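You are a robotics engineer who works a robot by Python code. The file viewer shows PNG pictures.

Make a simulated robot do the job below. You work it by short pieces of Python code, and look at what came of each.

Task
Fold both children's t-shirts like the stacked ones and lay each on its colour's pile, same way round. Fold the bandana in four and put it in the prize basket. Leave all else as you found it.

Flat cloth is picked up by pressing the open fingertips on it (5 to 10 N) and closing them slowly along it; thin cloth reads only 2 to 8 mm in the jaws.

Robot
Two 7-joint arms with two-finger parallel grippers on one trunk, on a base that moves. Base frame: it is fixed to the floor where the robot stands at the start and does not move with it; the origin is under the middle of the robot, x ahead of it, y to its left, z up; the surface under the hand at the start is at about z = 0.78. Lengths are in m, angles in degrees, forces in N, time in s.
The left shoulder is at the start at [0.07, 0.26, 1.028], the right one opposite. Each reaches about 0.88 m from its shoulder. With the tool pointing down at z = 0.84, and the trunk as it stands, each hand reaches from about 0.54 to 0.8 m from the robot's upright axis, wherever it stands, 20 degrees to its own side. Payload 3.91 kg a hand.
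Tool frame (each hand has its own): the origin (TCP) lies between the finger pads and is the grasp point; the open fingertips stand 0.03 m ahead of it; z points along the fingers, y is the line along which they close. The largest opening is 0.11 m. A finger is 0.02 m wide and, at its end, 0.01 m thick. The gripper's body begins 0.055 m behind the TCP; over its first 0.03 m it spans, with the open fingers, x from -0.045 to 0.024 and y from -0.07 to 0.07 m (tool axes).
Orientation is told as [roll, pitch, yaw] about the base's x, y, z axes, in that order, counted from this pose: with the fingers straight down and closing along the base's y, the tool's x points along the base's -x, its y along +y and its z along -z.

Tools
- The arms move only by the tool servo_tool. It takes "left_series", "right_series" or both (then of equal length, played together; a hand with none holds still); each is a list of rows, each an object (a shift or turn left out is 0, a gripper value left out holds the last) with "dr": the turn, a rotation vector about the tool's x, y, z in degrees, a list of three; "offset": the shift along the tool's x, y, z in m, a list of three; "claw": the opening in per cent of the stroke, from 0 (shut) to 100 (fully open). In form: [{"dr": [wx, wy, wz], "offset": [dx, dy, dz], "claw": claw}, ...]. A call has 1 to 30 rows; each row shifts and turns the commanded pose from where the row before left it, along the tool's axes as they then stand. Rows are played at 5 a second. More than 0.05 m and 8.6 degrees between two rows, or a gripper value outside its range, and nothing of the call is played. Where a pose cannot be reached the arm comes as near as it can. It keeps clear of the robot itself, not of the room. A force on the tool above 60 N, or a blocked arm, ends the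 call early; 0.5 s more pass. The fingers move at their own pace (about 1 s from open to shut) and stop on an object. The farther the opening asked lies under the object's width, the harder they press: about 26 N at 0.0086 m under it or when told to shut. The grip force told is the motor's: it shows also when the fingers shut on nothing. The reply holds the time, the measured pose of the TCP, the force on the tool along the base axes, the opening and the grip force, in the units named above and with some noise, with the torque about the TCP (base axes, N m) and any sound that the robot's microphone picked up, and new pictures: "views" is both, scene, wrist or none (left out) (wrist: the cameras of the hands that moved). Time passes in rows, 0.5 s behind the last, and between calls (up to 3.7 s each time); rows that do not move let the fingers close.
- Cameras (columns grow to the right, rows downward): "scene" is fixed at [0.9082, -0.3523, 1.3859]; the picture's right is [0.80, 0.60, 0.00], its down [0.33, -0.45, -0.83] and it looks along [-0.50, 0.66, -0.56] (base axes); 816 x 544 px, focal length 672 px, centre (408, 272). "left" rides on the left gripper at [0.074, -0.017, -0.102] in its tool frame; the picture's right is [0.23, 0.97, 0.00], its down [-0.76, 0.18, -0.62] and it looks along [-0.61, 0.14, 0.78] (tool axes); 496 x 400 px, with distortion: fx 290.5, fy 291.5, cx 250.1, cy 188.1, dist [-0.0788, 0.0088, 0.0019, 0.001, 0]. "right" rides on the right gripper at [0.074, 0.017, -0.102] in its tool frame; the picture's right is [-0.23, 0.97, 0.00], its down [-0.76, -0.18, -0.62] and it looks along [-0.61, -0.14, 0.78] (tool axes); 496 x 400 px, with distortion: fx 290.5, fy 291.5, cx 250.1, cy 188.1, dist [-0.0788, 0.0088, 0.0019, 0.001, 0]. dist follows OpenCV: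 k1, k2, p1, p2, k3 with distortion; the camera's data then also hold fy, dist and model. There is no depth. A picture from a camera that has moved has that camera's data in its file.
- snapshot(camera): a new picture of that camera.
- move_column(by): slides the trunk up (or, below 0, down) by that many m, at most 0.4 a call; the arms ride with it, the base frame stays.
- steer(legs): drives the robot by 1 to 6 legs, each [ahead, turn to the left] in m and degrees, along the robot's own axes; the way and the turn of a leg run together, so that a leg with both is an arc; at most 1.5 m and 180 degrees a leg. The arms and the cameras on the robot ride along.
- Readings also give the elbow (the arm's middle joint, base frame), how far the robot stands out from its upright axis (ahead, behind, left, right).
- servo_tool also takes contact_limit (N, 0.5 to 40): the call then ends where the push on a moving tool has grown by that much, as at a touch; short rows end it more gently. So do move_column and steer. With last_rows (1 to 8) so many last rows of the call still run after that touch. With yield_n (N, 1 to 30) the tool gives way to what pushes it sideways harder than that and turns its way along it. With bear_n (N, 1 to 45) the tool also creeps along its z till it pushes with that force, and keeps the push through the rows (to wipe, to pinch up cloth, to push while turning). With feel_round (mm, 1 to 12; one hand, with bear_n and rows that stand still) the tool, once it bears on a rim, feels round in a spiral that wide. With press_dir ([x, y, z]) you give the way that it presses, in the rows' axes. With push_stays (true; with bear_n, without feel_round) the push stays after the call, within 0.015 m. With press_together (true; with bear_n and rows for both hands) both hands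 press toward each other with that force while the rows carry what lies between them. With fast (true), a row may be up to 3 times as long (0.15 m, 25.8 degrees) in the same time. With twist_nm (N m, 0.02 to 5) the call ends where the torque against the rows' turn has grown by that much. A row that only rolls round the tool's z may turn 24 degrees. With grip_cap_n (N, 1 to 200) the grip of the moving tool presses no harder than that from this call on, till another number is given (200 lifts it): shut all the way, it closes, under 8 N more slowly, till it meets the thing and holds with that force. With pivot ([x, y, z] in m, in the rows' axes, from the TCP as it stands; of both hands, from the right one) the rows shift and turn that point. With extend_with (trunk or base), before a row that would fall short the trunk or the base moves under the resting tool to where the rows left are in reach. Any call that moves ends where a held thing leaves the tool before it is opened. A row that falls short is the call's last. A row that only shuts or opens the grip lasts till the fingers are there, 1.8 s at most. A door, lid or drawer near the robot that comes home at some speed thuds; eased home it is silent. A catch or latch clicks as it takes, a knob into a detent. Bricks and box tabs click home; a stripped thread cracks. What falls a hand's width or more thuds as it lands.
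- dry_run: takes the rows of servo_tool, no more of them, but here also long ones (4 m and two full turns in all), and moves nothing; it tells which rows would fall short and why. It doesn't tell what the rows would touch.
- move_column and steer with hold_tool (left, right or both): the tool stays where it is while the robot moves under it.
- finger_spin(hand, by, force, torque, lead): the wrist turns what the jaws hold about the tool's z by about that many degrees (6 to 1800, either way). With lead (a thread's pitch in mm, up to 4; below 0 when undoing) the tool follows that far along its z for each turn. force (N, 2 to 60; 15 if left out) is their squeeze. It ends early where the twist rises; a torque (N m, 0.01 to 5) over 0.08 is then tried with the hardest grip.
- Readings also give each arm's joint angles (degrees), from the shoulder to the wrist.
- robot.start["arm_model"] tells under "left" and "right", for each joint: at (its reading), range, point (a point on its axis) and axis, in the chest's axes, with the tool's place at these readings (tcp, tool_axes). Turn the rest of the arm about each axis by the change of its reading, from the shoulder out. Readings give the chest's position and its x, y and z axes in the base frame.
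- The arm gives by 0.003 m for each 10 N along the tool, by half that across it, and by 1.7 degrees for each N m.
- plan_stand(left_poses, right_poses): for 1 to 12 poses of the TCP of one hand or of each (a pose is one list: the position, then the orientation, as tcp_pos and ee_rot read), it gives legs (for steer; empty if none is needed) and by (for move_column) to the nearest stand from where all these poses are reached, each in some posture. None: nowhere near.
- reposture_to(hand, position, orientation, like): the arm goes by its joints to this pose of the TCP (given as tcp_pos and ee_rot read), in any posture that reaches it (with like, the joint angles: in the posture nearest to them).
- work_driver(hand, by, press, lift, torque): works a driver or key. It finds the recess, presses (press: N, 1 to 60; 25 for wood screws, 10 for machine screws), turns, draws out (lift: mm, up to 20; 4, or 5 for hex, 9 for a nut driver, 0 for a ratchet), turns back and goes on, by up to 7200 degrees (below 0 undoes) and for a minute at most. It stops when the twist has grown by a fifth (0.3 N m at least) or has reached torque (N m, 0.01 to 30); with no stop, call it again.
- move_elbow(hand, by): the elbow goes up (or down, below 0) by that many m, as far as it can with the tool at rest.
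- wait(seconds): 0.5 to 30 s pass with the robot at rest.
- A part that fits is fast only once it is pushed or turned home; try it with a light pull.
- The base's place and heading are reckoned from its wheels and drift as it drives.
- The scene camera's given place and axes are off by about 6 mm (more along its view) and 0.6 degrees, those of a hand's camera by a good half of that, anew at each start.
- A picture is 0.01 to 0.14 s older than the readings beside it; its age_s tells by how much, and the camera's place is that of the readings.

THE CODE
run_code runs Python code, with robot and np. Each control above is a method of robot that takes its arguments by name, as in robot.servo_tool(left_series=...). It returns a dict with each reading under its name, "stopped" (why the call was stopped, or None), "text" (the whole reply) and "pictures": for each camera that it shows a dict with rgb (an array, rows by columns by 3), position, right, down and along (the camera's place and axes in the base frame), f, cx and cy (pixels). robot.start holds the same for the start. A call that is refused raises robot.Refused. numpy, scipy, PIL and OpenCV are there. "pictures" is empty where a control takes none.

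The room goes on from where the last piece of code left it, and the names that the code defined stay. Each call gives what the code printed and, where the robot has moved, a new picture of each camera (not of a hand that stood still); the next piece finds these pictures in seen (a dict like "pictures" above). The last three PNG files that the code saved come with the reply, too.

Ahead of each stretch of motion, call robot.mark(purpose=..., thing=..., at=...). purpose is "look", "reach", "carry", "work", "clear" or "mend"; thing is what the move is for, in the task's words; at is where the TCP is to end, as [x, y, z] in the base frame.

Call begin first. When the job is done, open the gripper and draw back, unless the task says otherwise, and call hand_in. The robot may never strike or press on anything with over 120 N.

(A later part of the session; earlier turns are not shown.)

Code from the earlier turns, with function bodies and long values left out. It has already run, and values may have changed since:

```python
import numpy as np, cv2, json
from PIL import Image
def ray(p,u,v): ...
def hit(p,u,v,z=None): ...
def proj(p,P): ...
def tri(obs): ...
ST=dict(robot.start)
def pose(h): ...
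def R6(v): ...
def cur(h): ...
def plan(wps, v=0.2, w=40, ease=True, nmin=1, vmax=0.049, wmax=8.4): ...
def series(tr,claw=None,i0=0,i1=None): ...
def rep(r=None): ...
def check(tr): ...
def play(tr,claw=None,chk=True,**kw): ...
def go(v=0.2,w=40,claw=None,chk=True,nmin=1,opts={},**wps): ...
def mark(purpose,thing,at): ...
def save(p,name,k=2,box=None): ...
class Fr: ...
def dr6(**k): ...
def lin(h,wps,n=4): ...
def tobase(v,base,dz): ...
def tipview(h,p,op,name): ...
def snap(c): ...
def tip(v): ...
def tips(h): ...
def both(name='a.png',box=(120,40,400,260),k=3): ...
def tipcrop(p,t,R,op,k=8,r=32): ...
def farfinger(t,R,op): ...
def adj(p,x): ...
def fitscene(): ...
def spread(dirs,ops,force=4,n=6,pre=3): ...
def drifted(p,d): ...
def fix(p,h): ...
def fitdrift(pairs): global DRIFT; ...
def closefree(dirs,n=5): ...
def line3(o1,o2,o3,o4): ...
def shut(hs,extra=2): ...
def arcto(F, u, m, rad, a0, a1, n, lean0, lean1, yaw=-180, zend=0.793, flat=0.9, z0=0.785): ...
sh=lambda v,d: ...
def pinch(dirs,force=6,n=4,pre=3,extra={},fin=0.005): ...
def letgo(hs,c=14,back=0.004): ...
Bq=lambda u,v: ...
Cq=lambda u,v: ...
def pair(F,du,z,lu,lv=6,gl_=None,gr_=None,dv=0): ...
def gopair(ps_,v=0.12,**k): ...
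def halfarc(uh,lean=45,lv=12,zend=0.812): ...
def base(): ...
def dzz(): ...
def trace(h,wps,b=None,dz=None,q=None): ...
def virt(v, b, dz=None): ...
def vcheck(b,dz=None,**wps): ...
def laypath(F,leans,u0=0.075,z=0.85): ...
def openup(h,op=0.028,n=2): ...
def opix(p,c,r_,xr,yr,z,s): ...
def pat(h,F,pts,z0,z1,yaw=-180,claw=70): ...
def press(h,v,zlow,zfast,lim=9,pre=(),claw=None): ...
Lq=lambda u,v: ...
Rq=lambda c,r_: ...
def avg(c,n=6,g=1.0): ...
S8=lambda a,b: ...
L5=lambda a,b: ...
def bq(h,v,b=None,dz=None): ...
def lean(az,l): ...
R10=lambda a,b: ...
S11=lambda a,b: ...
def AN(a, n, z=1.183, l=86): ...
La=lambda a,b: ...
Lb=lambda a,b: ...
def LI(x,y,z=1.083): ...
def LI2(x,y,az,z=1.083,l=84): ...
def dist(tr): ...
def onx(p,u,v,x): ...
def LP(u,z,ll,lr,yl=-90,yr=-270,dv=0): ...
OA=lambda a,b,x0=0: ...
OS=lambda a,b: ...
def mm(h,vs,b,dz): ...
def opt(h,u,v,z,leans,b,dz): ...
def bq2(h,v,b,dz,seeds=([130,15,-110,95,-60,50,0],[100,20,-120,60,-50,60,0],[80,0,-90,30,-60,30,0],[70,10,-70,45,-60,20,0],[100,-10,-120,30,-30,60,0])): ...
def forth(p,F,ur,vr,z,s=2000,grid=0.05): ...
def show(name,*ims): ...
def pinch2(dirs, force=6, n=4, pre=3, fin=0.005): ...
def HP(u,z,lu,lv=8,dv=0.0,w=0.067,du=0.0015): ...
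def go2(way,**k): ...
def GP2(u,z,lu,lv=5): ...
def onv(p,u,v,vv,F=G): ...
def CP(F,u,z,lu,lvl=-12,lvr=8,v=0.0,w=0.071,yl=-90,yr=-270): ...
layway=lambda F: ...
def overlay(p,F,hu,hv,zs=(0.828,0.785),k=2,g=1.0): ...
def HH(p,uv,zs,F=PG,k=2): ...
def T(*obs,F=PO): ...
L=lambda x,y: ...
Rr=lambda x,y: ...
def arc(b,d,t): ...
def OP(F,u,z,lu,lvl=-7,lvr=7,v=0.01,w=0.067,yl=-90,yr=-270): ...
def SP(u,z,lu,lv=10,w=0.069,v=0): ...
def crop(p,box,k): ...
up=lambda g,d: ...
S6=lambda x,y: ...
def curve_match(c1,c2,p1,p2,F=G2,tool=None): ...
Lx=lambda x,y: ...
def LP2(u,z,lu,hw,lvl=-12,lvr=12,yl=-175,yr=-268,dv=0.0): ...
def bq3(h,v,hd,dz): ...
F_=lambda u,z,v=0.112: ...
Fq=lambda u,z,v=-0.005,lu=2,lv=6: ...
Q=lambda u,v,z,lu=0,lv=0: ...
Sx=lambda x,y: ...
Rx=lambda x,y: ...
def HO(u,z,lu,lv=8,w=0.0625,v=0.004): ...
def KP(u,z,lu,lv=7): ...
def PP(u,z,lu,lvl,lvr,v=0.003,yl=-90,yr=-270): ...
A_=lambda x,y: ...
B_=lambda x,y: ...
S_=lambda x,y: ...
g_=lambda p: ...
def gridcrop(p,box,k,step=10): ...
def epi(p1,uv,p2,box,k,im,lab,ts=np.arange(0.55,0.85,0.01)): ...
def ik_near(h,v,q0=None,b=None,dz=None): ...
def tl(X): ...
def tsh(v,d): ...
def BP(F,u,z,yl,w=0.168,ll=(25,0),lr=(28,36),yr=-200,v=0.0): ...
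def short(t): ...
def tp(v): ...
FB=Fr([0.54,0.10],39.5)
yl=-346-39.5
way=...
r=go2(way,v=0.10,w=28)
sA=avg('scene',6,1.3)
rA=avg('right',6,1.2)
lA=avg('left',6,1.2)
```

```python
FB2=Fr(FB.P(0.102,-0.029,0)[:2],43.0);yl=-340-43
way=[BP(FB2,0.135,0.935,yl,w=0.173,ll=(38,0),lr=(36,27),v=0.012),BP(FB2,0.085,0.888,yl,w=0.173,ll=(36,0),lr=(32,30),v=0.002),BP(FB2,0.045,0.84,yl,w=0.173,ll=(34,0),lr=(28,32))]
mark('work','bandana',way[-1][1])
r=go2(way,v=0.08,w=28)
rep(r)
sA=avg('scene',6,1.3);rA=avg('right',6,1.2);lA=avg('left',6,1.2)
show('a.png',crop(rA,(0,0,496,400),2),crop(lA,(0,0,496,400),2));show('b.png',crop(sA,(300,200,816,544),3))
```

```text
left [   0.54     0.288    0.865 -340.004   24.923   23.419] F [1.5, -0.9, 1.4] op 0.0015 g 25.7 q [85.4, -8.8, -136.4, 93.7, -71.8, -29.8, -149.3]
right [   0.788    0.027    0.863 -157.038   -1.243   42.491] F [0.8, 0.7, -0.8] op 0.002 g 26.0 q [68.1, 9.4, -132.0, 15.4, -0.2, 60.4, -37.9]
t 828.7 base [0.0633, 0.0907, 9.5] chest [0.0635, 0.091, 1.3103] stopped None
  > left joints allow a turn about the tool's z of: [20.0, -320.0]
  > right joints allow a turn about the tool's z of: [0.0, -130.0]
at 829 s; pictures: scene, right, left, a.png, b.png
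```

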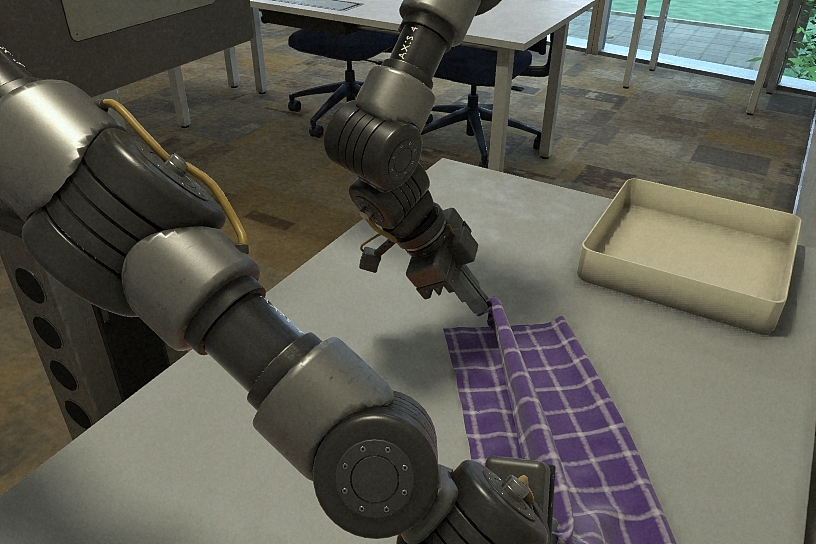

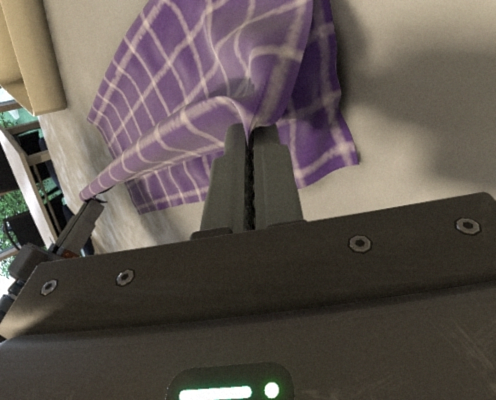

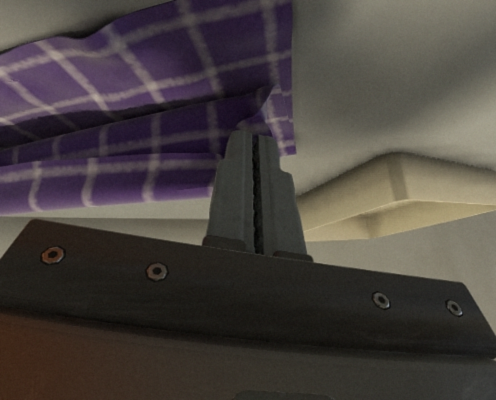

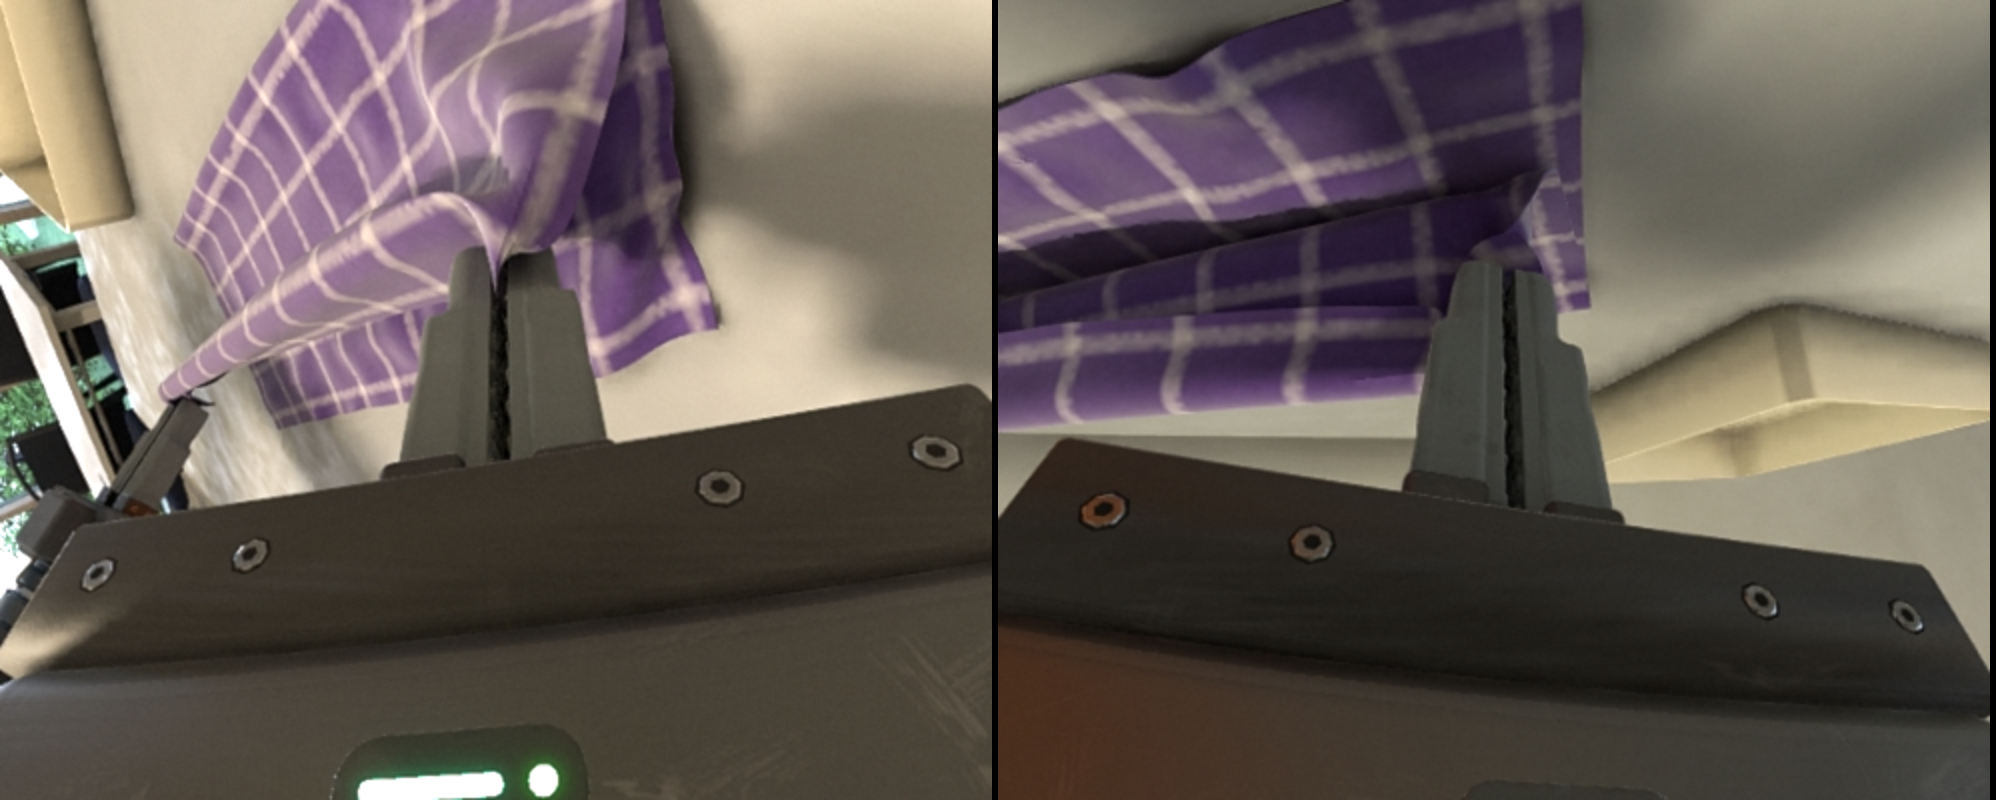

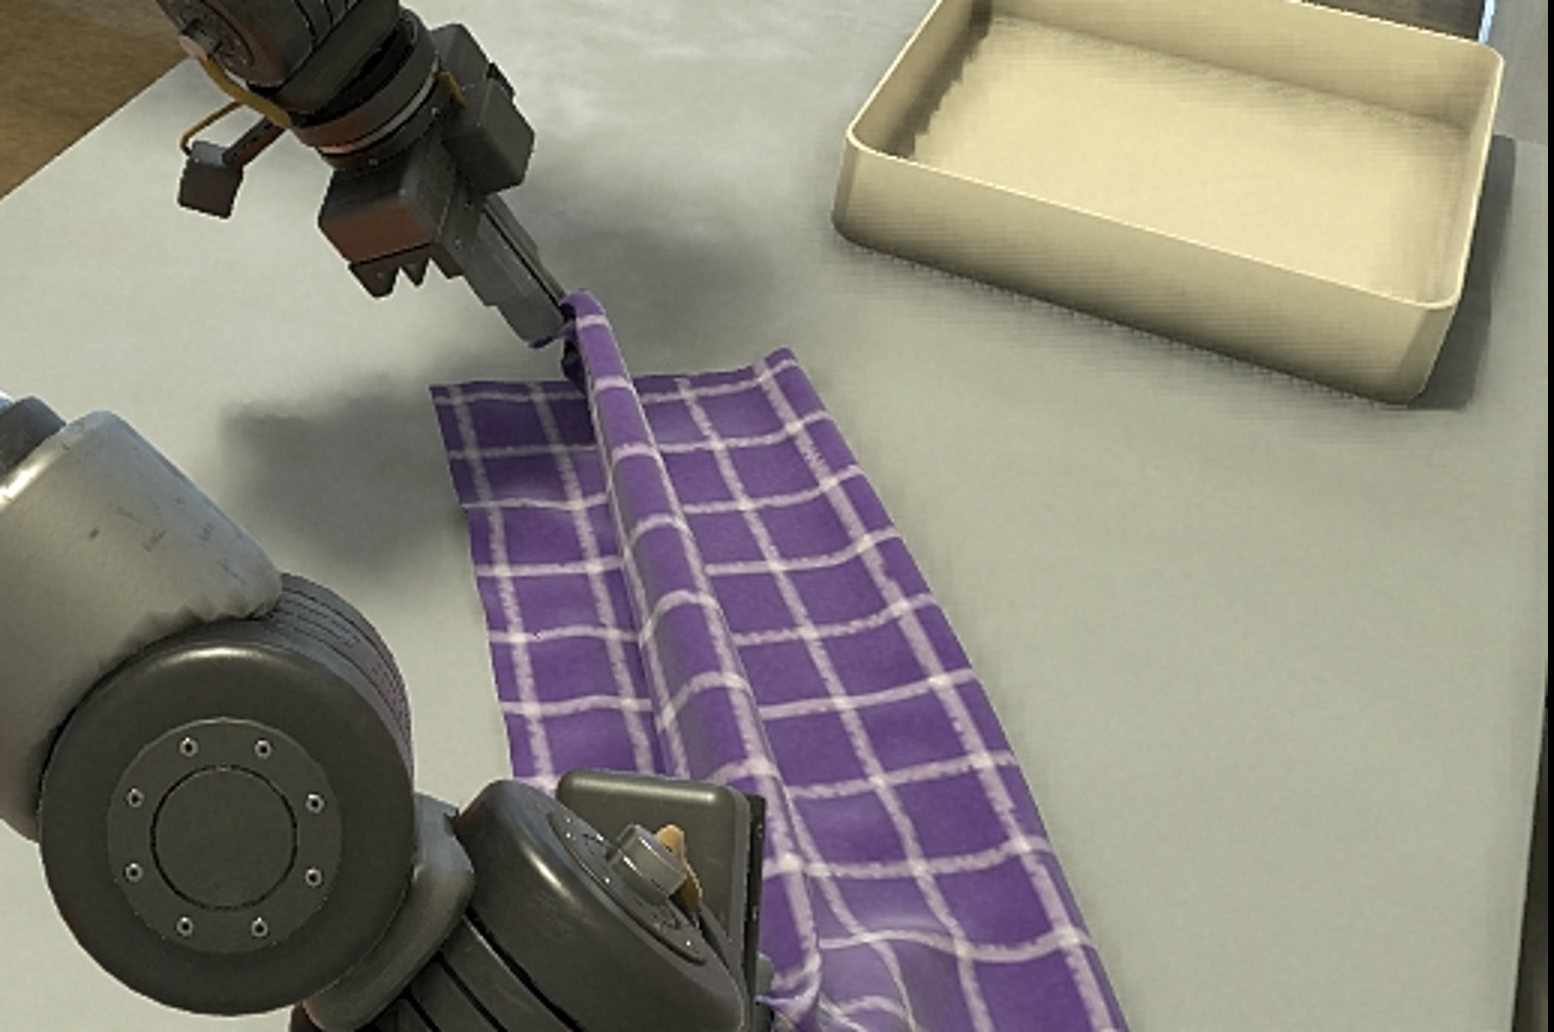

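```python
for uv in [(444,329),(457,373),(469,437)]: print('free',uv,FB2.inv(hit(sA,*uv,0.783)).round(3))
for uv in [(564,317),(600,378),(639,453),(675,543)]: print('fold',uv,FB2.inv(hit(sA,*uv,0.797)).round(3))
for uv in [(359,164),(300,188),(340,95),(330,0),(139,214)]: print('r',uv,FB2.inv(hit(rA,*uv,0.783)).round(3))
for h in('left','right'):
    X=tips(h);print(h,FB2.inv(X).round(3),X[2].round(3),proj(sA,X).round())
show('a.png',forth(sA,FB2,(-0.08,0.28),(-0.27,0.27),0.787,1700,0.05),forth(rA,FB2,(-0.08,0.28),(-0.27,0.27),0.785,1700,0.05))
show('b.png',gridcrop(rA,(60,40,380,240),5,20));show('c.png',gridcrop(lA,(0,0,320,240),5,20))
```

```text
free (444, 329) [-0.003  0.196]
free (457, 373) [0.003 0.105]
free (469, 437) [ 0.002 -0.005]
fold (564, 317) [0.168 0.194]
fold (600, 378) [0.18  0.068]
fold (639, 453) [ 0.186 -0.054]
fold (675, 543) [ 0.18  -0.166]
r (359, 164) [ 0.005 -0.192]
r (300, 188) [-0.004 -0.14 ]
r (340, 95) [ 0.048 -0.195]
r (330, 0) [ 0.098 -0.208]
r (139, 214) [-0.001  0.208]
left [0.045 0.173] 0.84 [483. 305.]
right [ 0.044 -0.172] 0.84 [545. 530.]
at 829 s; pictures: a.png, b.png, c.png
```

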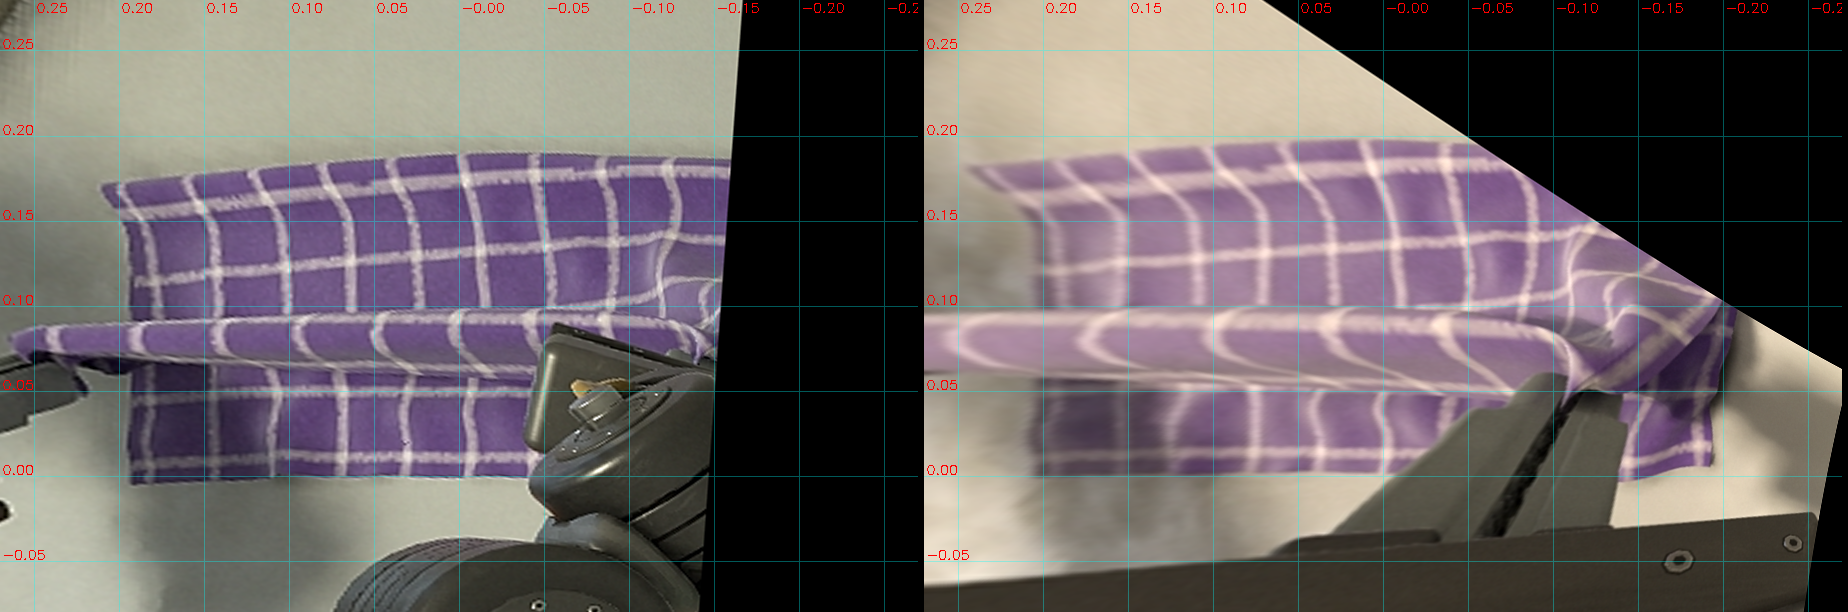

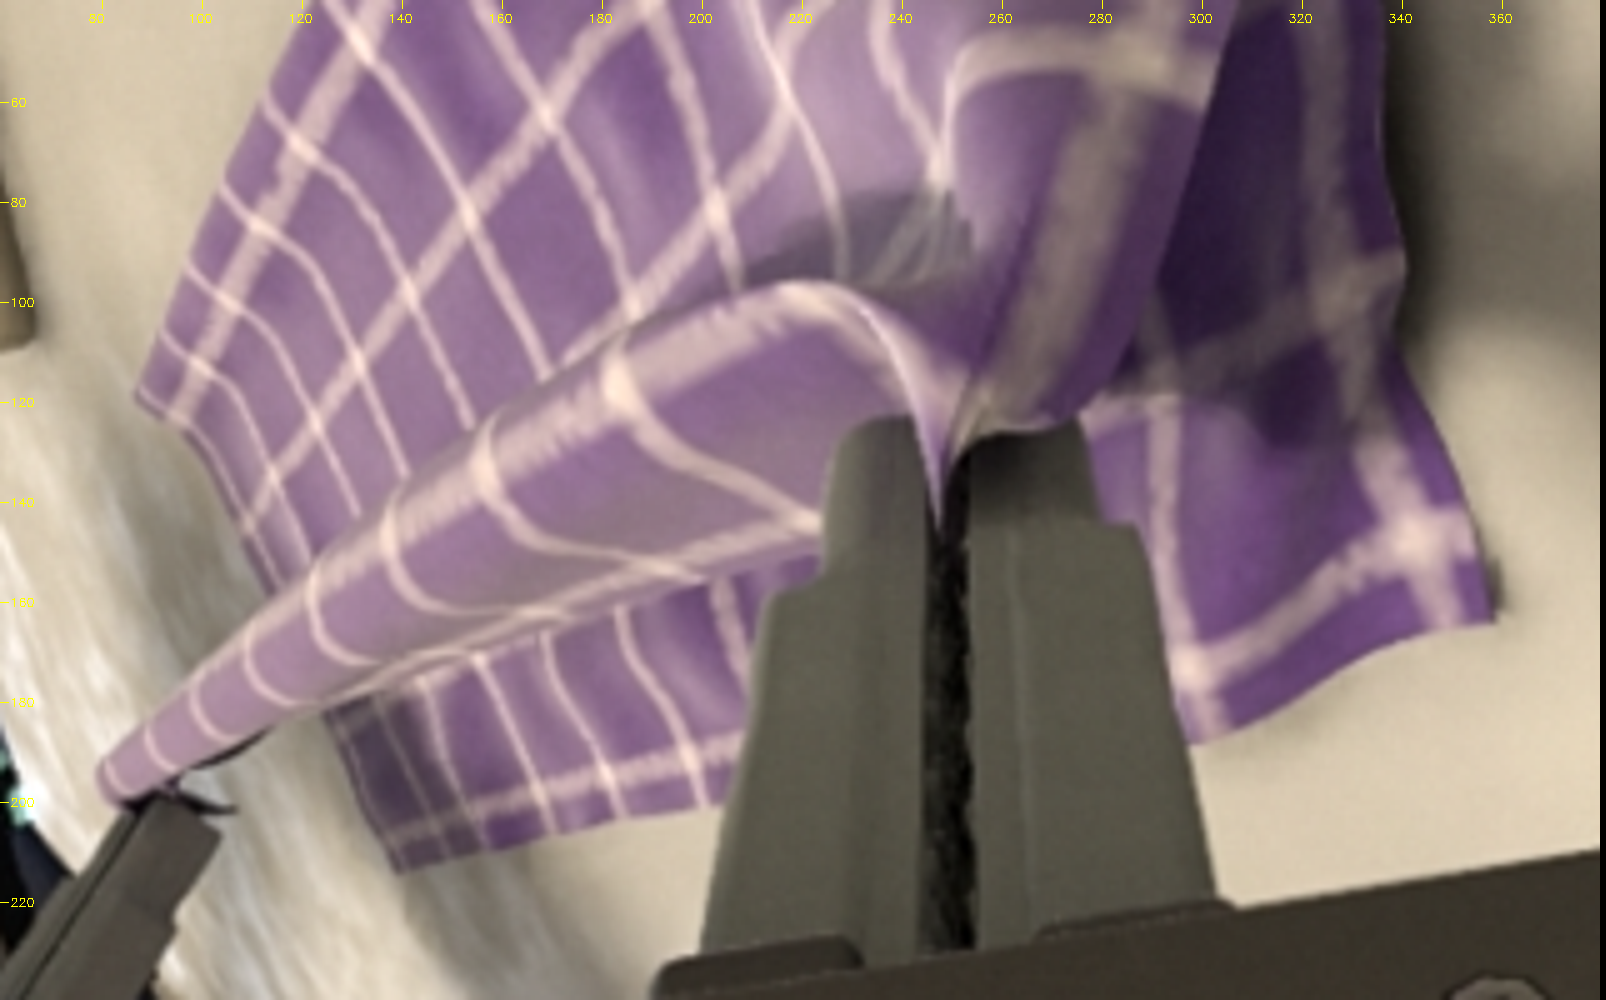

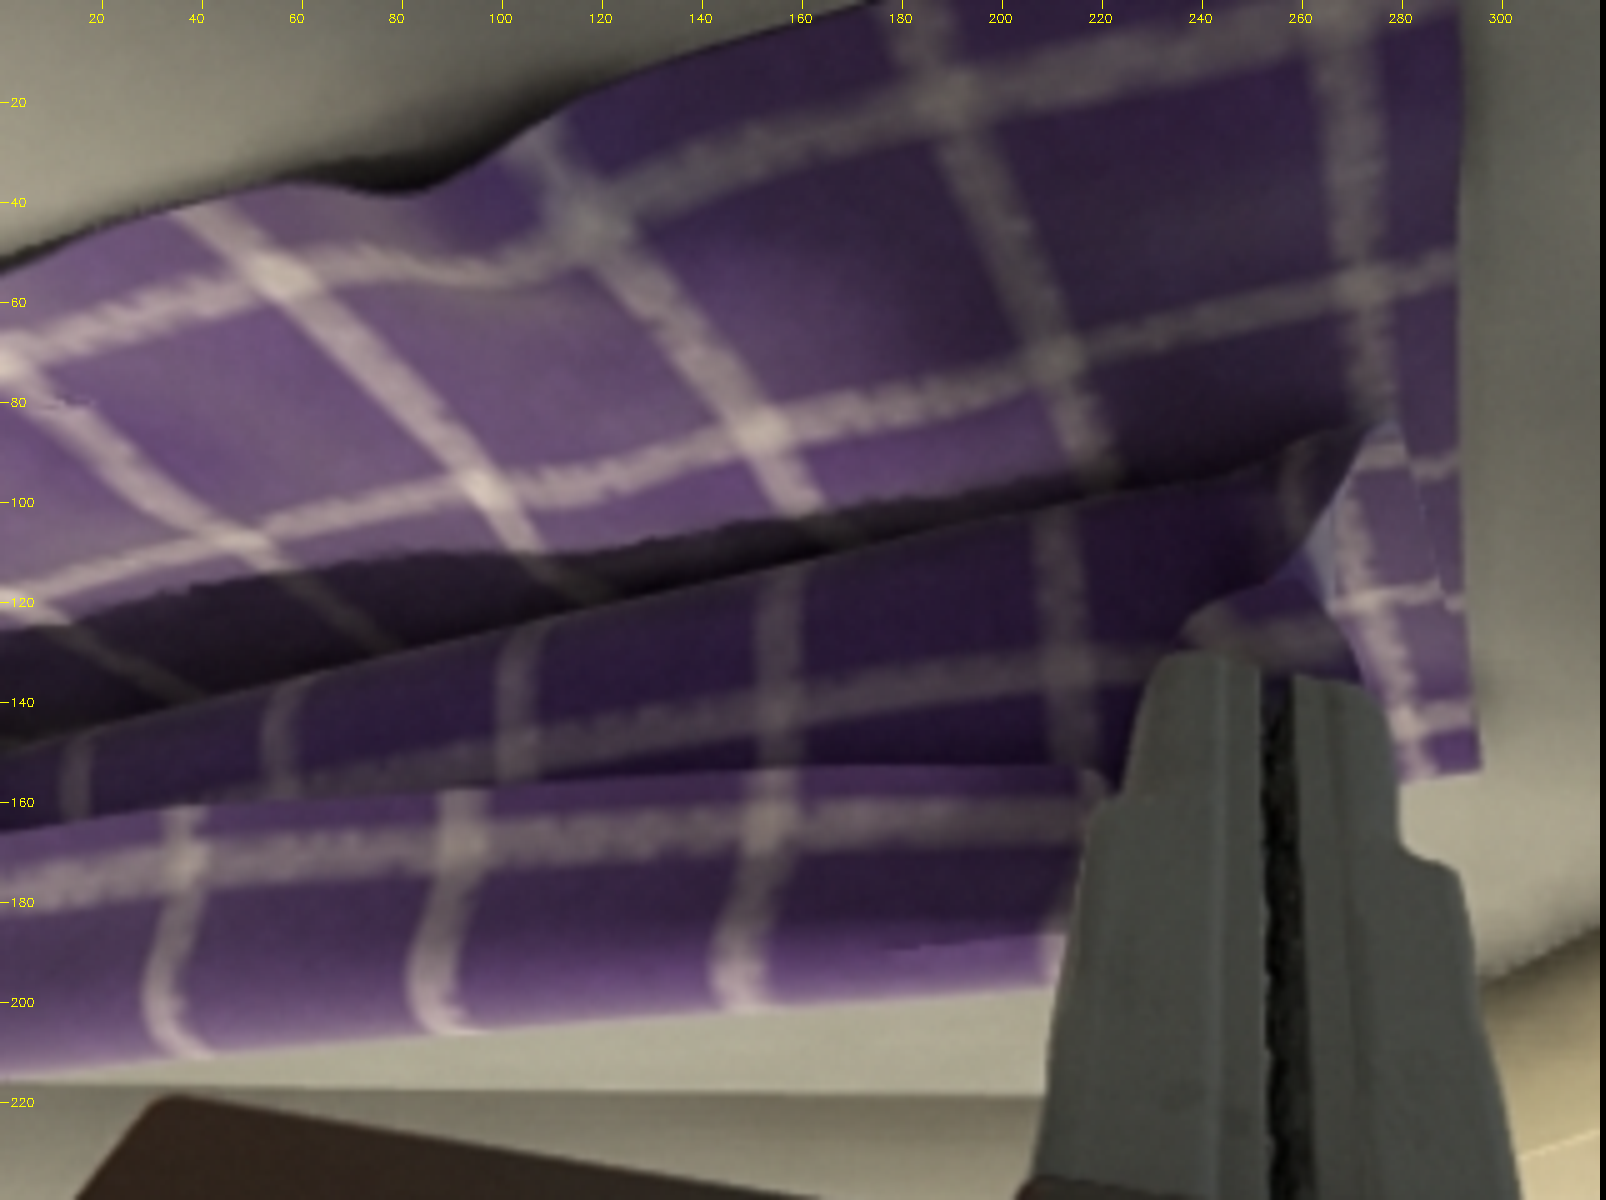

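```python
def hitv(p,uv,F,v):
    r=ray(p,*uv);n=np.r_[F.v,0];o=np.r_[F.P(0,v,0)[:2],0];t=((o-p['position'])@n)/(r@n);X=p['position']+t*r;return F.inv(X).round(3).tolist(),round(X[2],3)
print('left cam',FB2.inv(lA['position']).round(3),lA['position'][2])
for uv,v in [((154,165),.111),((93,170),.072),((37,172),.033)]: print('hem',hitv(lA,uv,FB2,v))
print('right cam',FB2.inv(rA['position']).round(3),rA['position'][2])
for uv,v in [((222,143),-.16),((194,153),-.123),((165,162),-.084),((140,172),-.045)]: print('hem',hitv(rA,uv,FB2,v))
for uv,v in [((218,98),-.16),((183,115),-.123),((157,131),-.084),((137,146),-.045),((122,159),-.006),((109,171),.033)]: print('apex',hitv(rA,uv,FB2,v))
for a,b in [((562,489),(183,115)),((555,456),(157,131)),((546,428),(137,146)),((534,400),(122,159)),((525,374),(109,171))]:
    X,e=tri([(sA,*a),(rA,*b)]);print(FB2.inv(X).round(3),X[2].round(3),np.round(e,4))
print(pose('right')[1].T@np.r_[FB2.u,0],pose('left')[1].T@np.r_[FB2.u,0])
```

```text
left cam [-0.091  0.186] 0.9042768
hem ([0.064, 0.111], np.float64(0.832))
hem ([0.059, 0.072], np.float64(0.83))
hem ([0.055, 0.033], np.float64(0.827))
right cam [ 0.045 -0.281] 0.9482389800000001
hem ([0.048, -0.16], np.float64(0.852))
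hem ([0.05, -0.123], np.float64(0.847))
hem ([0.052, -0.084], np.float64(0.848))
hem ([0.054, -0.045], np.float64(0.853))
apex ([0.071, -0.16], np.float64(0.843))
apex ([0.074, -0.123], np.float64(0.843))
apex ([0.075, -0.084], np.float64(0.844))
apex ([0.075, -0.045], np.float64(0.846))
apex ([0.073, -0.006], np.float64(0.848))
apex ([0.069, 0.033], np.float64(0.851))
[ 0.07  -0.136] 0.851 [0.0017 0.0017]
[ 0.073 -0.095] 0.849 [0.0006 0.0006]
[ 0.072 -0.06 ] 0.852 [0.0005 0.0005]
[ 0.07  -0.018] 0.852 [0.0013 0.0013]
[0.068 0.021] 0.855 [0.0008 0.0008]
[ 0.87645862 -0.1809321   0.44618814] [-0.76157796  0.32261781  0.56206472]
at 829 s; pictures: none, as the robot has not moved
```

```python
def BQ(F,ul,ur,z,yl,w=0.175,ll=(25,0),lr=(28,36),yr=-200,v=0.0):
    return tip(F.P(ul,v+w,z,yaw=yl,lu=ll[0],lv=ll[1])),tip(F.P(ur,v-w,z,yaw=yr,lu=lr[0],lv=lr[1]))
def relay(lrE=(5,50),yrE=-190,ylE=-350):
    yl=-338-43
    return [BQ(FB2,0.10,0.10,0.90,yl,ll=(34,0),lr=(32,32)),BQ(FB2,0.17,0.16,0.945,yl,ll=(36,0),lr=(36,32)),BQ(FB2,0.215,0.198,0.938,yl,ll=(38,0),lr=(36,34)),
            BQ(FB2,0.13,0.125,0.905,yl,ll=(34,0),lr=(26,40)),BQ(FB2,0.06,0.06,0.85,yl-5,ll=(26,0),lr=(14,46),yr=-195),BQ(FB2,0.02,0.02,0.812,ylE-43,ll=(20,0),lr=lrE,yr=yrE)]
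way=relay();b0=base()
for b,dz in [(b0,None),(arc(b0,0.10,0),None),(arc(b0,0.11,-10),None),(arc(b0,0.10,0),-0.06),(arc(b0,0.11,-10),-0.06)]:
    print(np.round(b,3),dz,short(vcheck(b,dz,left=[w[0] for w in way],right=[w[1] for w in way])))
    for h,i in(('left',0),('right',1)):
        print('   ',h,[ik_near(h,way[k][i],b=b,dz=dzz()+(dz or 0)) for k in (2,5)])
print([ (k,ST[k]) for k in ST if 'stands' in k])
```

```text
[0.063 0.091 9.5  ] None right hand would fall short: row 2, 3, 4, 5, 6, 10, 11, 12 (row 2: the arm is stretched; short by 0.04 m and 2.0 degrees; no clear posture reaches the last pose from here; it does with the base 0.1 m ahead and 0.0 to the left and the trunk moved by -0.15; with extend_with the robot looks for a place from which the rows are in reach)
    left [([94, 10, -126, 84, -68, -29, -179], np.float64(0.0), np.float64(0.0), 16), ([81, 1, -126, 92, -67, -27, -175], np.float64(0.0), np.float64(0.0), 17)]
    right [([79, 7, -126, 23, 0, 54, -31], np.float64(0.0737), np.float64(2.3), 21), ([70, 13, -136, 23, 0, 81, -37], np.float64(0.0947), np.float64(3.1), 11)]
[0.162 0.107 9.5  ] None right hand would fall short: row 13 (row 13: the arm is stretched; short by 0.018 m and 3.0 degrees; the last pose is in reach with the trunk moved by -0.15 m; with extend_with the robot looks for a place from which the rows are in reach)
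    left [([99, 5, -136, 108, -73, -31, -151], np.float64(0.0), np.float64(0.0), 11), ([81, -5, -132, 110, -72, -32, -150], np.float64(0.0), np.float64(0.0), 12)]
    right [([79, 13, -118, 38, -13, 44, -45], np.float64(0.0), np.float64(0.0), 29), ([61, 8, -137, 7, 0, 89, -40], np.float64(0.0081), np.float64(0.3), 5)]
[ 0.173  0.099 -0.5  ] None right hand would fall short: row 8, 9, 13, 14, 15 (row 8: the arm is stretched; short by 0.005 m and 0.0 degrees; the last pose is in reach with the trunk moved by -0.1 m; with extend_with the robot looks for a place from which the rows are in reach)
    left [([101, 13, -144, 121, -74, -35, -136], np.float64(0.0), np.float64(0.0), 3), ([81, 0, -138, 120, -72, -37, -134], np.float64(0.0), np.float64(0.0), 9)]
    right [([77, -4, -130, 23, 0, 53, -31], np.float64(0.0171), np.float64(0.7), 17), ([69, 2, -141, 23, 0, 79, -38], np.float64(0.0404), np.float64(1.4), 6)]
[0.162 0.107 9.5  ] -0.06 every row is in reach
    left [([108, 5, -135, 114, -72, -25, -149], np.float64(0.0), np.float64(0.0), 12), ([91, -8, -132, 119, -71, -26, -142], np.float64(0.0), np.float64(0.0), 13)]
    right [([86, 17, -117, 48, -17, 41, -43], np.float64(0.0), np.float64(0.0), 30), ([77, 17, -137, 38, -10, 75, -46], np.float64(0.0), np.float64(0.0), 10)]
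[ 0.173  0.099 -0.5  ] -0.06 right hand would fall short: row 15, 16 (row 15: the arm is stretched; short by 0.012 m and 2.0 degrees; the last pose is in reach with the trunk moved by -0.05 m; with extend_with the robot looks for a place from which the rows are in reach)
    left [([111, 13, -144, 128, -73, -29, -135], np.float64(0.0), np.float64(0.0), 3), ([91, -3, -138, 130, -72, -31, -126], np.float64(0.0), np.float64(0.0), 9)]
    right [([82, -5, -126, 21, -7, 57, -34], np.float64(0.0001), np.float64(0.0), 18), ([68, -3, -141, 8, 0, 91, -35], np.float64(0.0108), np.float64(0.4), 6)]
[('stands out', [0.79, 0.28, 0.32, 0.38])]
at 829 s; pictures: scene
```

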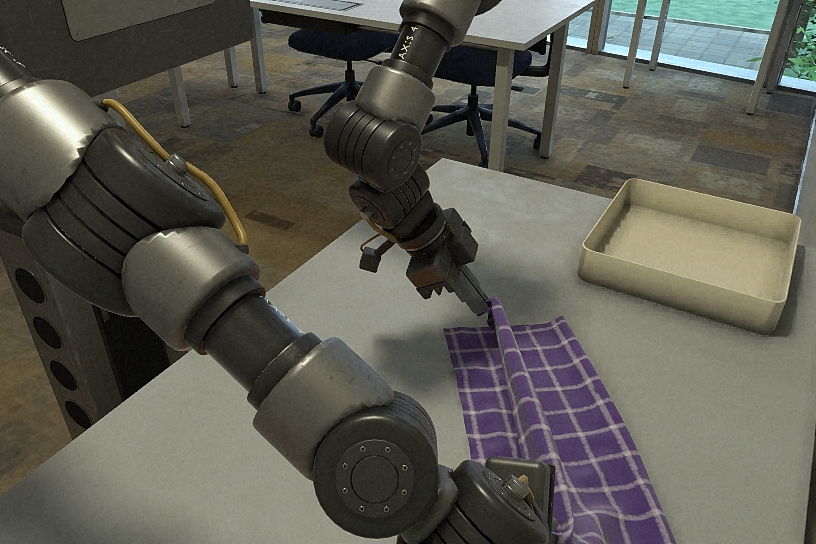

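```python
print(robot.start['text'][:1500])
b0=base()
for d,dz in [(0.0,-0.15),(0.04,-0.12),(0.06,-0.10),(0.06,-0.14),(0.08,-0.08),(0.08,-0.12)]:
    b=arc(b0,d,0);print(d,dz,short(vcheck(b,dz,left=[w[0] for w in way],right=[w[1] for w in way]))[:200],[ik_near(h,way[k][i],b=b,dz=dzz()+dz)[0][3] for h,i in(('left',0),('right',1)) for k in (2,5)])
im=sA['rgb'].copy()
c,s_=np.cos(np.radians(b0[2])),np.sin(np.radians(b0[2]))
for xr,col in [(0.0,(255,0,0)),(0.05,(0,255,0)),(-0.05,(0,255,255)),(-0.1,(255,255,0))]:
    for yr in (-0.08,0,0.08):
        for z in np.arange(0.4,1.1,0.04):
            uv=proj(sA,[b0[0]+c*xr-s_*yr,b0[1]+s_*xr+c*yr,z]);cv2.circle(im,tuple(uv.astype(int)),1,col,-1)
for uv in [(0,495),(187,352),(441,158)]: print(hit(sA,*uv,0.78).round(3))
show('a.png',np.array(Image.fromarray(im).crop((0,100,330,544)).resize((990,1332))))
```

```text
time: 0.0
left_tcp_pos: [0.4043, 0.4871, 1.0121]
left_ee_rot: [0.0, 0.1, 0.0]
left_wrist_force: [0.0, 0.0, 0.0]
left_moment: [0.0, 0.0, 0.0]
left_opening: 0.11
left_grip_force: 0.0
left_joint angles: [-10.6, 137.7, 11.8, 108.6, -68.3, 42.5, 127.0]
left_elbow: [0.152, 0.51, 1.302]
right_tcp_pos: [0.3159, 0.0181, 1.0396]
right_ee_rot: [0.0, 0.0, 0.1]
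right_wrist_force: [0.0, 0.0, 0.0]
right_moment: [0.0, 0.0, 0.0]
right_opening: 0.11
right_grip_force: 0.2
right_joint angles: [141.8, 1.6, -89.7, 113.3, -65.1, 47.0, -147.3]
right_elbow: [0.304, -0.24, 1.326]
trunk travel left (down, up): [-0.538, 0.402]
robot x, y, heading: [0.0003, 0.0004, 0.0]
stands out: [0.46, 0.28, 0.59, 0.32]
chest position: [0.0002, 0.0002, 1.0283]
chest axes: [[1.0, 0.0, -0.0001], [0.0, 1.0, -0.0002], [0.0001, 0.0002, 1.0]]
0.0 -0.15 right hand would fall short: row 9, 10 (row 9: the arm is stretched; short by 0.035 m and 1.0 degrees; no clear posture reaches the last pose from here; it does with the base 0.1 m ahead and 0.0 to th [95, 111, 7, 23]
0.04 -0.12 right hand would fall short: row 9, 15 (row 9: the arm is stretched; short by 0.007 m and 1.0 degrees; the last pose is in reach with the trunk moved by -0.05 m; with extend_with the robot looks for a [104, 116, 5, 7]
0.06 -0.1 every row is in reach [108, 117, 29, 16]
0.06 -0.14 every row is in reach [110, 122, 34, 34]
0.08 -0.08 every row is in reach [111, 118, 40, 31]
0.08 -0.12 every row is in reach [114, 123, 45, 42]
[ 0.297 -0.24   0.78 ]
[0.258 0.027 0.78 ]
[0.153 0.751 0.78 ]
at 829 s; pictures: scene, a.png
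```

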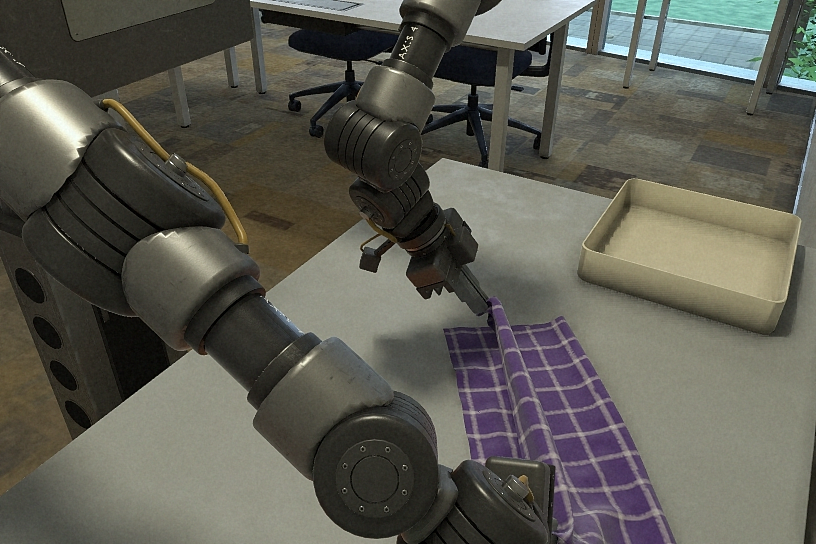

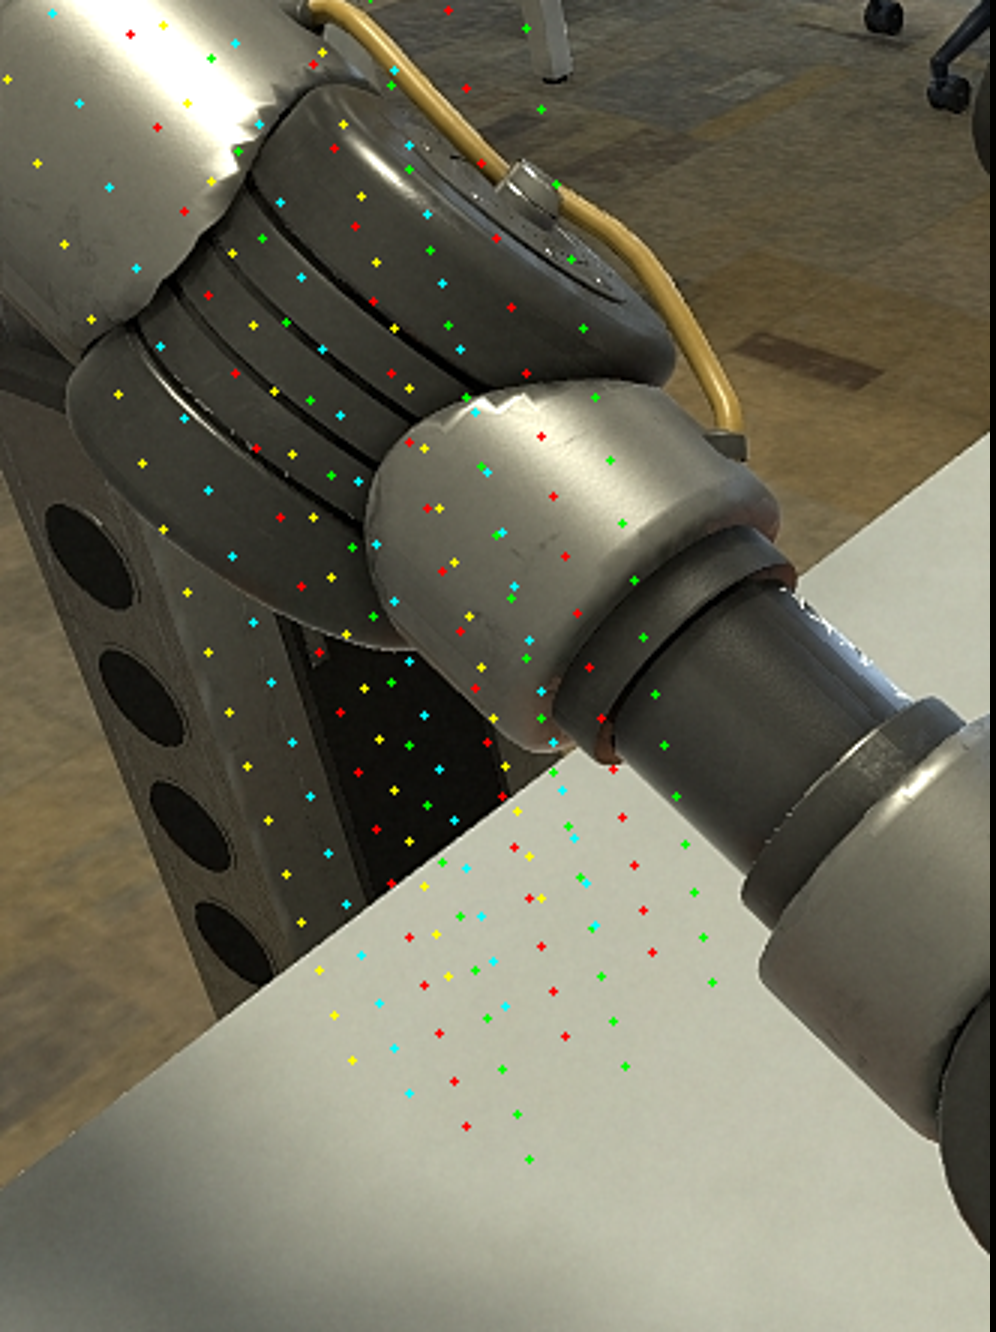

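```python
b0=base()
for d,t in [(0.10,0),(0.12,0)]:
  b1=arc(b0,d,t)
  for hd in (-10,-16,-22):
    for dz in (0.18,0.10,0.04):
      b=(b1[0],b1[1],hd);o=[]
      for lu in (0,15):
        o.append((bq2('left',tip(FB2.P(0.18,-0.18,0.785,yaw=-180,lu=lu)),b,dz)[0],bq2('right',tip(FB2.P(0.02,-0.18,0.785,yaw=-180,lu=lu)),b,dz)[0]))
      print(np.round(b,3),dz,o)
for b in [(0.05,0.13,10),(0.0,0.13,15),(-0.04,0.13,15),(0.0,0.12,22)]:
  for dz in (0.18,0.10):
    print(b,dz,[(bq2('left',tip(FB2.P(0.18,0.185,0.80,yaw=-180,lu=lu,lv=lv)),b,dz),bq2('right',tip(FB2.P(0.02,0.185,0.80,yaw=-180,lu=lu,lv=lv)),b,dz)) for lu,lv in [(0,-30),(10,-20)]])
```

```text
[  0.162   0.107 -10.   ] 0.18 [(-27, 1), (-9, 21)]
[  0.162   0.107 -10.   ] 0.1 [(-13, 4), (3, 22)]
[  0.162   0.107 -10.   ] 0.04 [(-12, 5), (6, 23)]
[  0.162   0.107 -16.   ] 0.18 [(1, -34), (19, 10)]
[  0.162   0.107 -16.   ] 0.1 [(10, -27), (16, 12)]
[  0.162   0.107 -16.   ] 0.04 [(9, -24), (15, 13)]
[  0.162   0.107 -22.   ] 0.18 [(22, -71), (17, -8)]
[  0.162   0.107 -22.   ] 0.1 [(20, -65), (16, 1)]
[  0.162   0.107 -22.   ] 0.04 [(17, -62), (15, 2)]
[  0.182   0.111 -10.   ] 0.18 [(-9, 6), (7, 24)]
[  0.182   0.111 -10.   ] 0.1 [(1, 9), (16, 25)]
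[  0.182   0.111 -10.   ] 0.04 [(2, 9), (15, 25)]
[  0.182   0.111 -16.   ] 0.18 [(18, -24), (17, 14)]
[  0.182   0.111 -16.   ] 0.1 [(18, -9), (15, 16)]
[  0.182   0.111 -16.   ] 0.04 [(16, -7), (15, 16)]
[  0.182   0.111 -22.   ] 0.18 [(22, -61), (17, 3)]
[  0.182   0.111 -22.   ] 0.1 [(20, -57), (16, 6)]
[  0.182   0.111 -22.   ] 0.04 [(19, -54), (15, 7)]
(0.05, 0.13, 10) 0.18 [((41, [77, 34, -99, 83, -43, -4, -11]), (-50, [85, -22, -115, 69, -83, -11, -30])), ((33, [82, 27, -104, 86, -51, -16, -2]), (-4, [83, -22, -111, 70, -83, -19, -28]))]
(0.05, 0.13, 10) 0.1 [((36, [87, 36, -101, 90, -48, -1, -3]), (-49, [99, -22, -115, 78, -83, 1, -25])), ((29, [93, 28, -108, 93, -55, -10, 6]), (-4, [96, -22, -110, 79, -83, -7, -22]))]
(0.0, 0.13, 15) 0.18 [((40, [79, 18, -101, 60, -44, 8, -18]), (-27, [85, -22, -120, 58, -83, -7, -36])), ((34, [82, 13, -104, 63, -50, -6, -12]), (5, [88, -18, -120, 69, -75, -10, -28]))]
(0.0, 0.13, 15) 0.1 [((37, [88, 20, -103, 68, -47, 10, -10]), (-25, [98, -22, -121, 68, -83, 5, -31])), ((30, [92, 15, -107, 70, -54, -1, -4]), (5, [102, -18, -122, 79, -72, 2, -22]))]
(-0.04, 0.13, 15) 0.18 [((32, [80, 9, -107, 41, -42, 19, -20]), (-27, [83, -22, -118, 47, -83, -10, -46])), ((29, [78, 6, -95, 42, -55, -3, -27]), (6, [86, -17, -117, 59, -75, -11, -39]))]
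(-0.04, 0.13, 15) 0.1 [((36, [88, 13, -105, 51, -47, 18, -15]), (-25, [96, -22, -122, 58, -83, 4, -40])), ((30, [91, 8, -109, 54, -54, 6, -11]), (6, [100, -17, -122, 70, -73, 2, -31]))]
(0.0, 0.12, 22) 0.18 [((27, [80, 4, -107, 44, -43, 18, -21]), (-6, [87, -22, -127, 57, -83, 1, -31])), ((25, [78, 2, -95, 45, -55, -5, -27]), (11, [91, -12, -123, 77, -73, -8, -20]))]
(0.0, 0.12, 22) 0.1 [((31, [86, 8, -99, 52, -52, 14, -20]), (-3, [99, -22, -127, 66, -83, 12, -27])), ((26, [91, 3, -107, 57, -54, 5, -11]), (11, [104, -12, -124, 86, -71, 2, -15]))]
at 829 s; pictures: none, as the robot has not moved
```

```python
FN=Fr(FB2.P(-0.105,0.01,0)[:2],42.0);print(FN.P(0,0,0)[:2])
for b in [(0.12,0.10,-12),(0.12,0.10,-18),(0.16,0.10,-14),(0.16,0.10,-20)]:
    for dz in (0.28,0.18):
      print(b,dz,[(bq2('left',tip(FN.P(0.18,-0.18,0.785,yaw=-180,lu=lu)),b,dz)[0],bq2('right',tip(FN.P(0.02,-0.18,0.785,yaw=-180,lu=lu)),b,dz)[0]) for lu in (0,12)])
for b in [(-0.04,0.10,12),(-0.04,0.10,20),(-0.09,0.10,12),(-0.09,0.10,20)]:
  for dz in (0.28,0.18):
    print(b,dz,[(bq2('left',tip(FN.P(0.18,0.185,0.80,yaw=-180,lu=lu,lv=lv)),b,dz)[0],bq2('right',tip(FN.P(0.02,0.185,0.80,yaw=-180,lu=lu,lv=lv)),b,dz)[0]) for lu,lv in [(0,-30),(15,-25),(15,-12)]])
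def relay2(F,ylE=-352):
    a=42;yl=-342-a
    return [BQ(F,0.11,0.11,0.96,yl+2,ll=(28,0),lr=(26,38)),BQ(F,0.04,0.04,1.09,yl,ll=(18,-3),lr=(22,48)),BQ(F,-0.01,-0.01,1.175,yl-4,ll=(12,-5),lr=(18,55),yr=-205)],[
      BQ(F,0.02,0.02,1.125,yl-4,ll=(16,-5),lr=(18,55),yr=-205),BQ(F,0.11,0.11,1.035,yl-2,ll=(24,0),lr=(22,48)),BQ(F,0.205,0.20,0.94,yl,ll=(32,0),lr=(26,42)),
            BQ(F,0.13,0.13,0.905,yl,ll=(28,0),lr=(18,46)),BQ(F,0.06,0.06,0.85,yl-5,ll=(22,0),lr=(8,50),yr=-195),BQ(F,0.02,0.02,0.812,ylE-a,ll=(18,0),lr=(2,52),yr=-190)]
wa,wb=relay2(FN);way=wa+wb
tr=plan({'left':[w[0] for w in way],'right':[w[1] for w in way]});print(len(tr['left']),short(check(tr)))
for h,i in(('left',0),('right',1)): print(h,[ik_near(h,way[k][i])[0] for k in (2,5,8)])
```

```text
[0.55353985 0.07820657]
(0.12, 0.1, -12) 0.28 [(-31, 9), (-26, 25)]
(0.12, 0.1, -12) 0.18 [(1, 15), (5, 27)]
(0.12, 0.1, -18) 0.28 [(-5, -12), (1, 14)]
(0.12, 0.1, -18) 0.18 [(20, 4), (17, 19)]
(0.16, 0.1, -14) 0.28 [(9, 14), (15, 27)]
(0.16, 0.1, -14) 0.18 [(22, 18), (17, 28)]
(0.16, 0.1, -20) 0.28 [(25, 2), (20, 18)]
(0.16, 0.1, -20) 0.18 [(22, 8), (17, 21)]
(-0.04, 0.1, 12) 0.28 [(44, -24), (44, 5), (32, 15)]
(-0.04, 0.1, 12) 0.18 [(40, -27), (37, 1), (26, 12)]
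(-0.04, 0.1, 20) 0.28 [(30, 1), (32, 7), (22, 17)]
(-0.04, 0.1, 20) 0.18 [(36, 1), (35, 7), (24, 17)]
(-0.09, 0.1, 12) 0.28 [(35, 5), (37, 8), (26, 17)]
(-0.09, 0.1, 12) 0.18 [(41, -23), (38, 5), (27, 15)]
(-0.09, 0.1, 20) 0.28 [(15, 1), (22, 10), (1, 20)]
(-0.09, 0.1, 20) 0.18 [(26, 3), (29, 11), (16, 19)]
25 right hand would fall short: row 18, 19 (row 18: the arm is stretched; short by 0.03 m and 2.0 degrees; the last pose is in reach with the trunk moved by -0.1 m; with extend_with the robot looks for a place from which the rows are in reach)
left [[134, 3, -103, 130, -63, 18, -138], [99, 2, -130, 103, -71, -23, -160], [80, -9, -128, 102, -71, -28, -156]]
right [[111, 45, -125, 78, -30, 70, -32], [78, 11, -129, 23, 0, 68, -29], [67, 17, -139, 23, 0, 85, -41]]
at 829 s; pictures: scene
```

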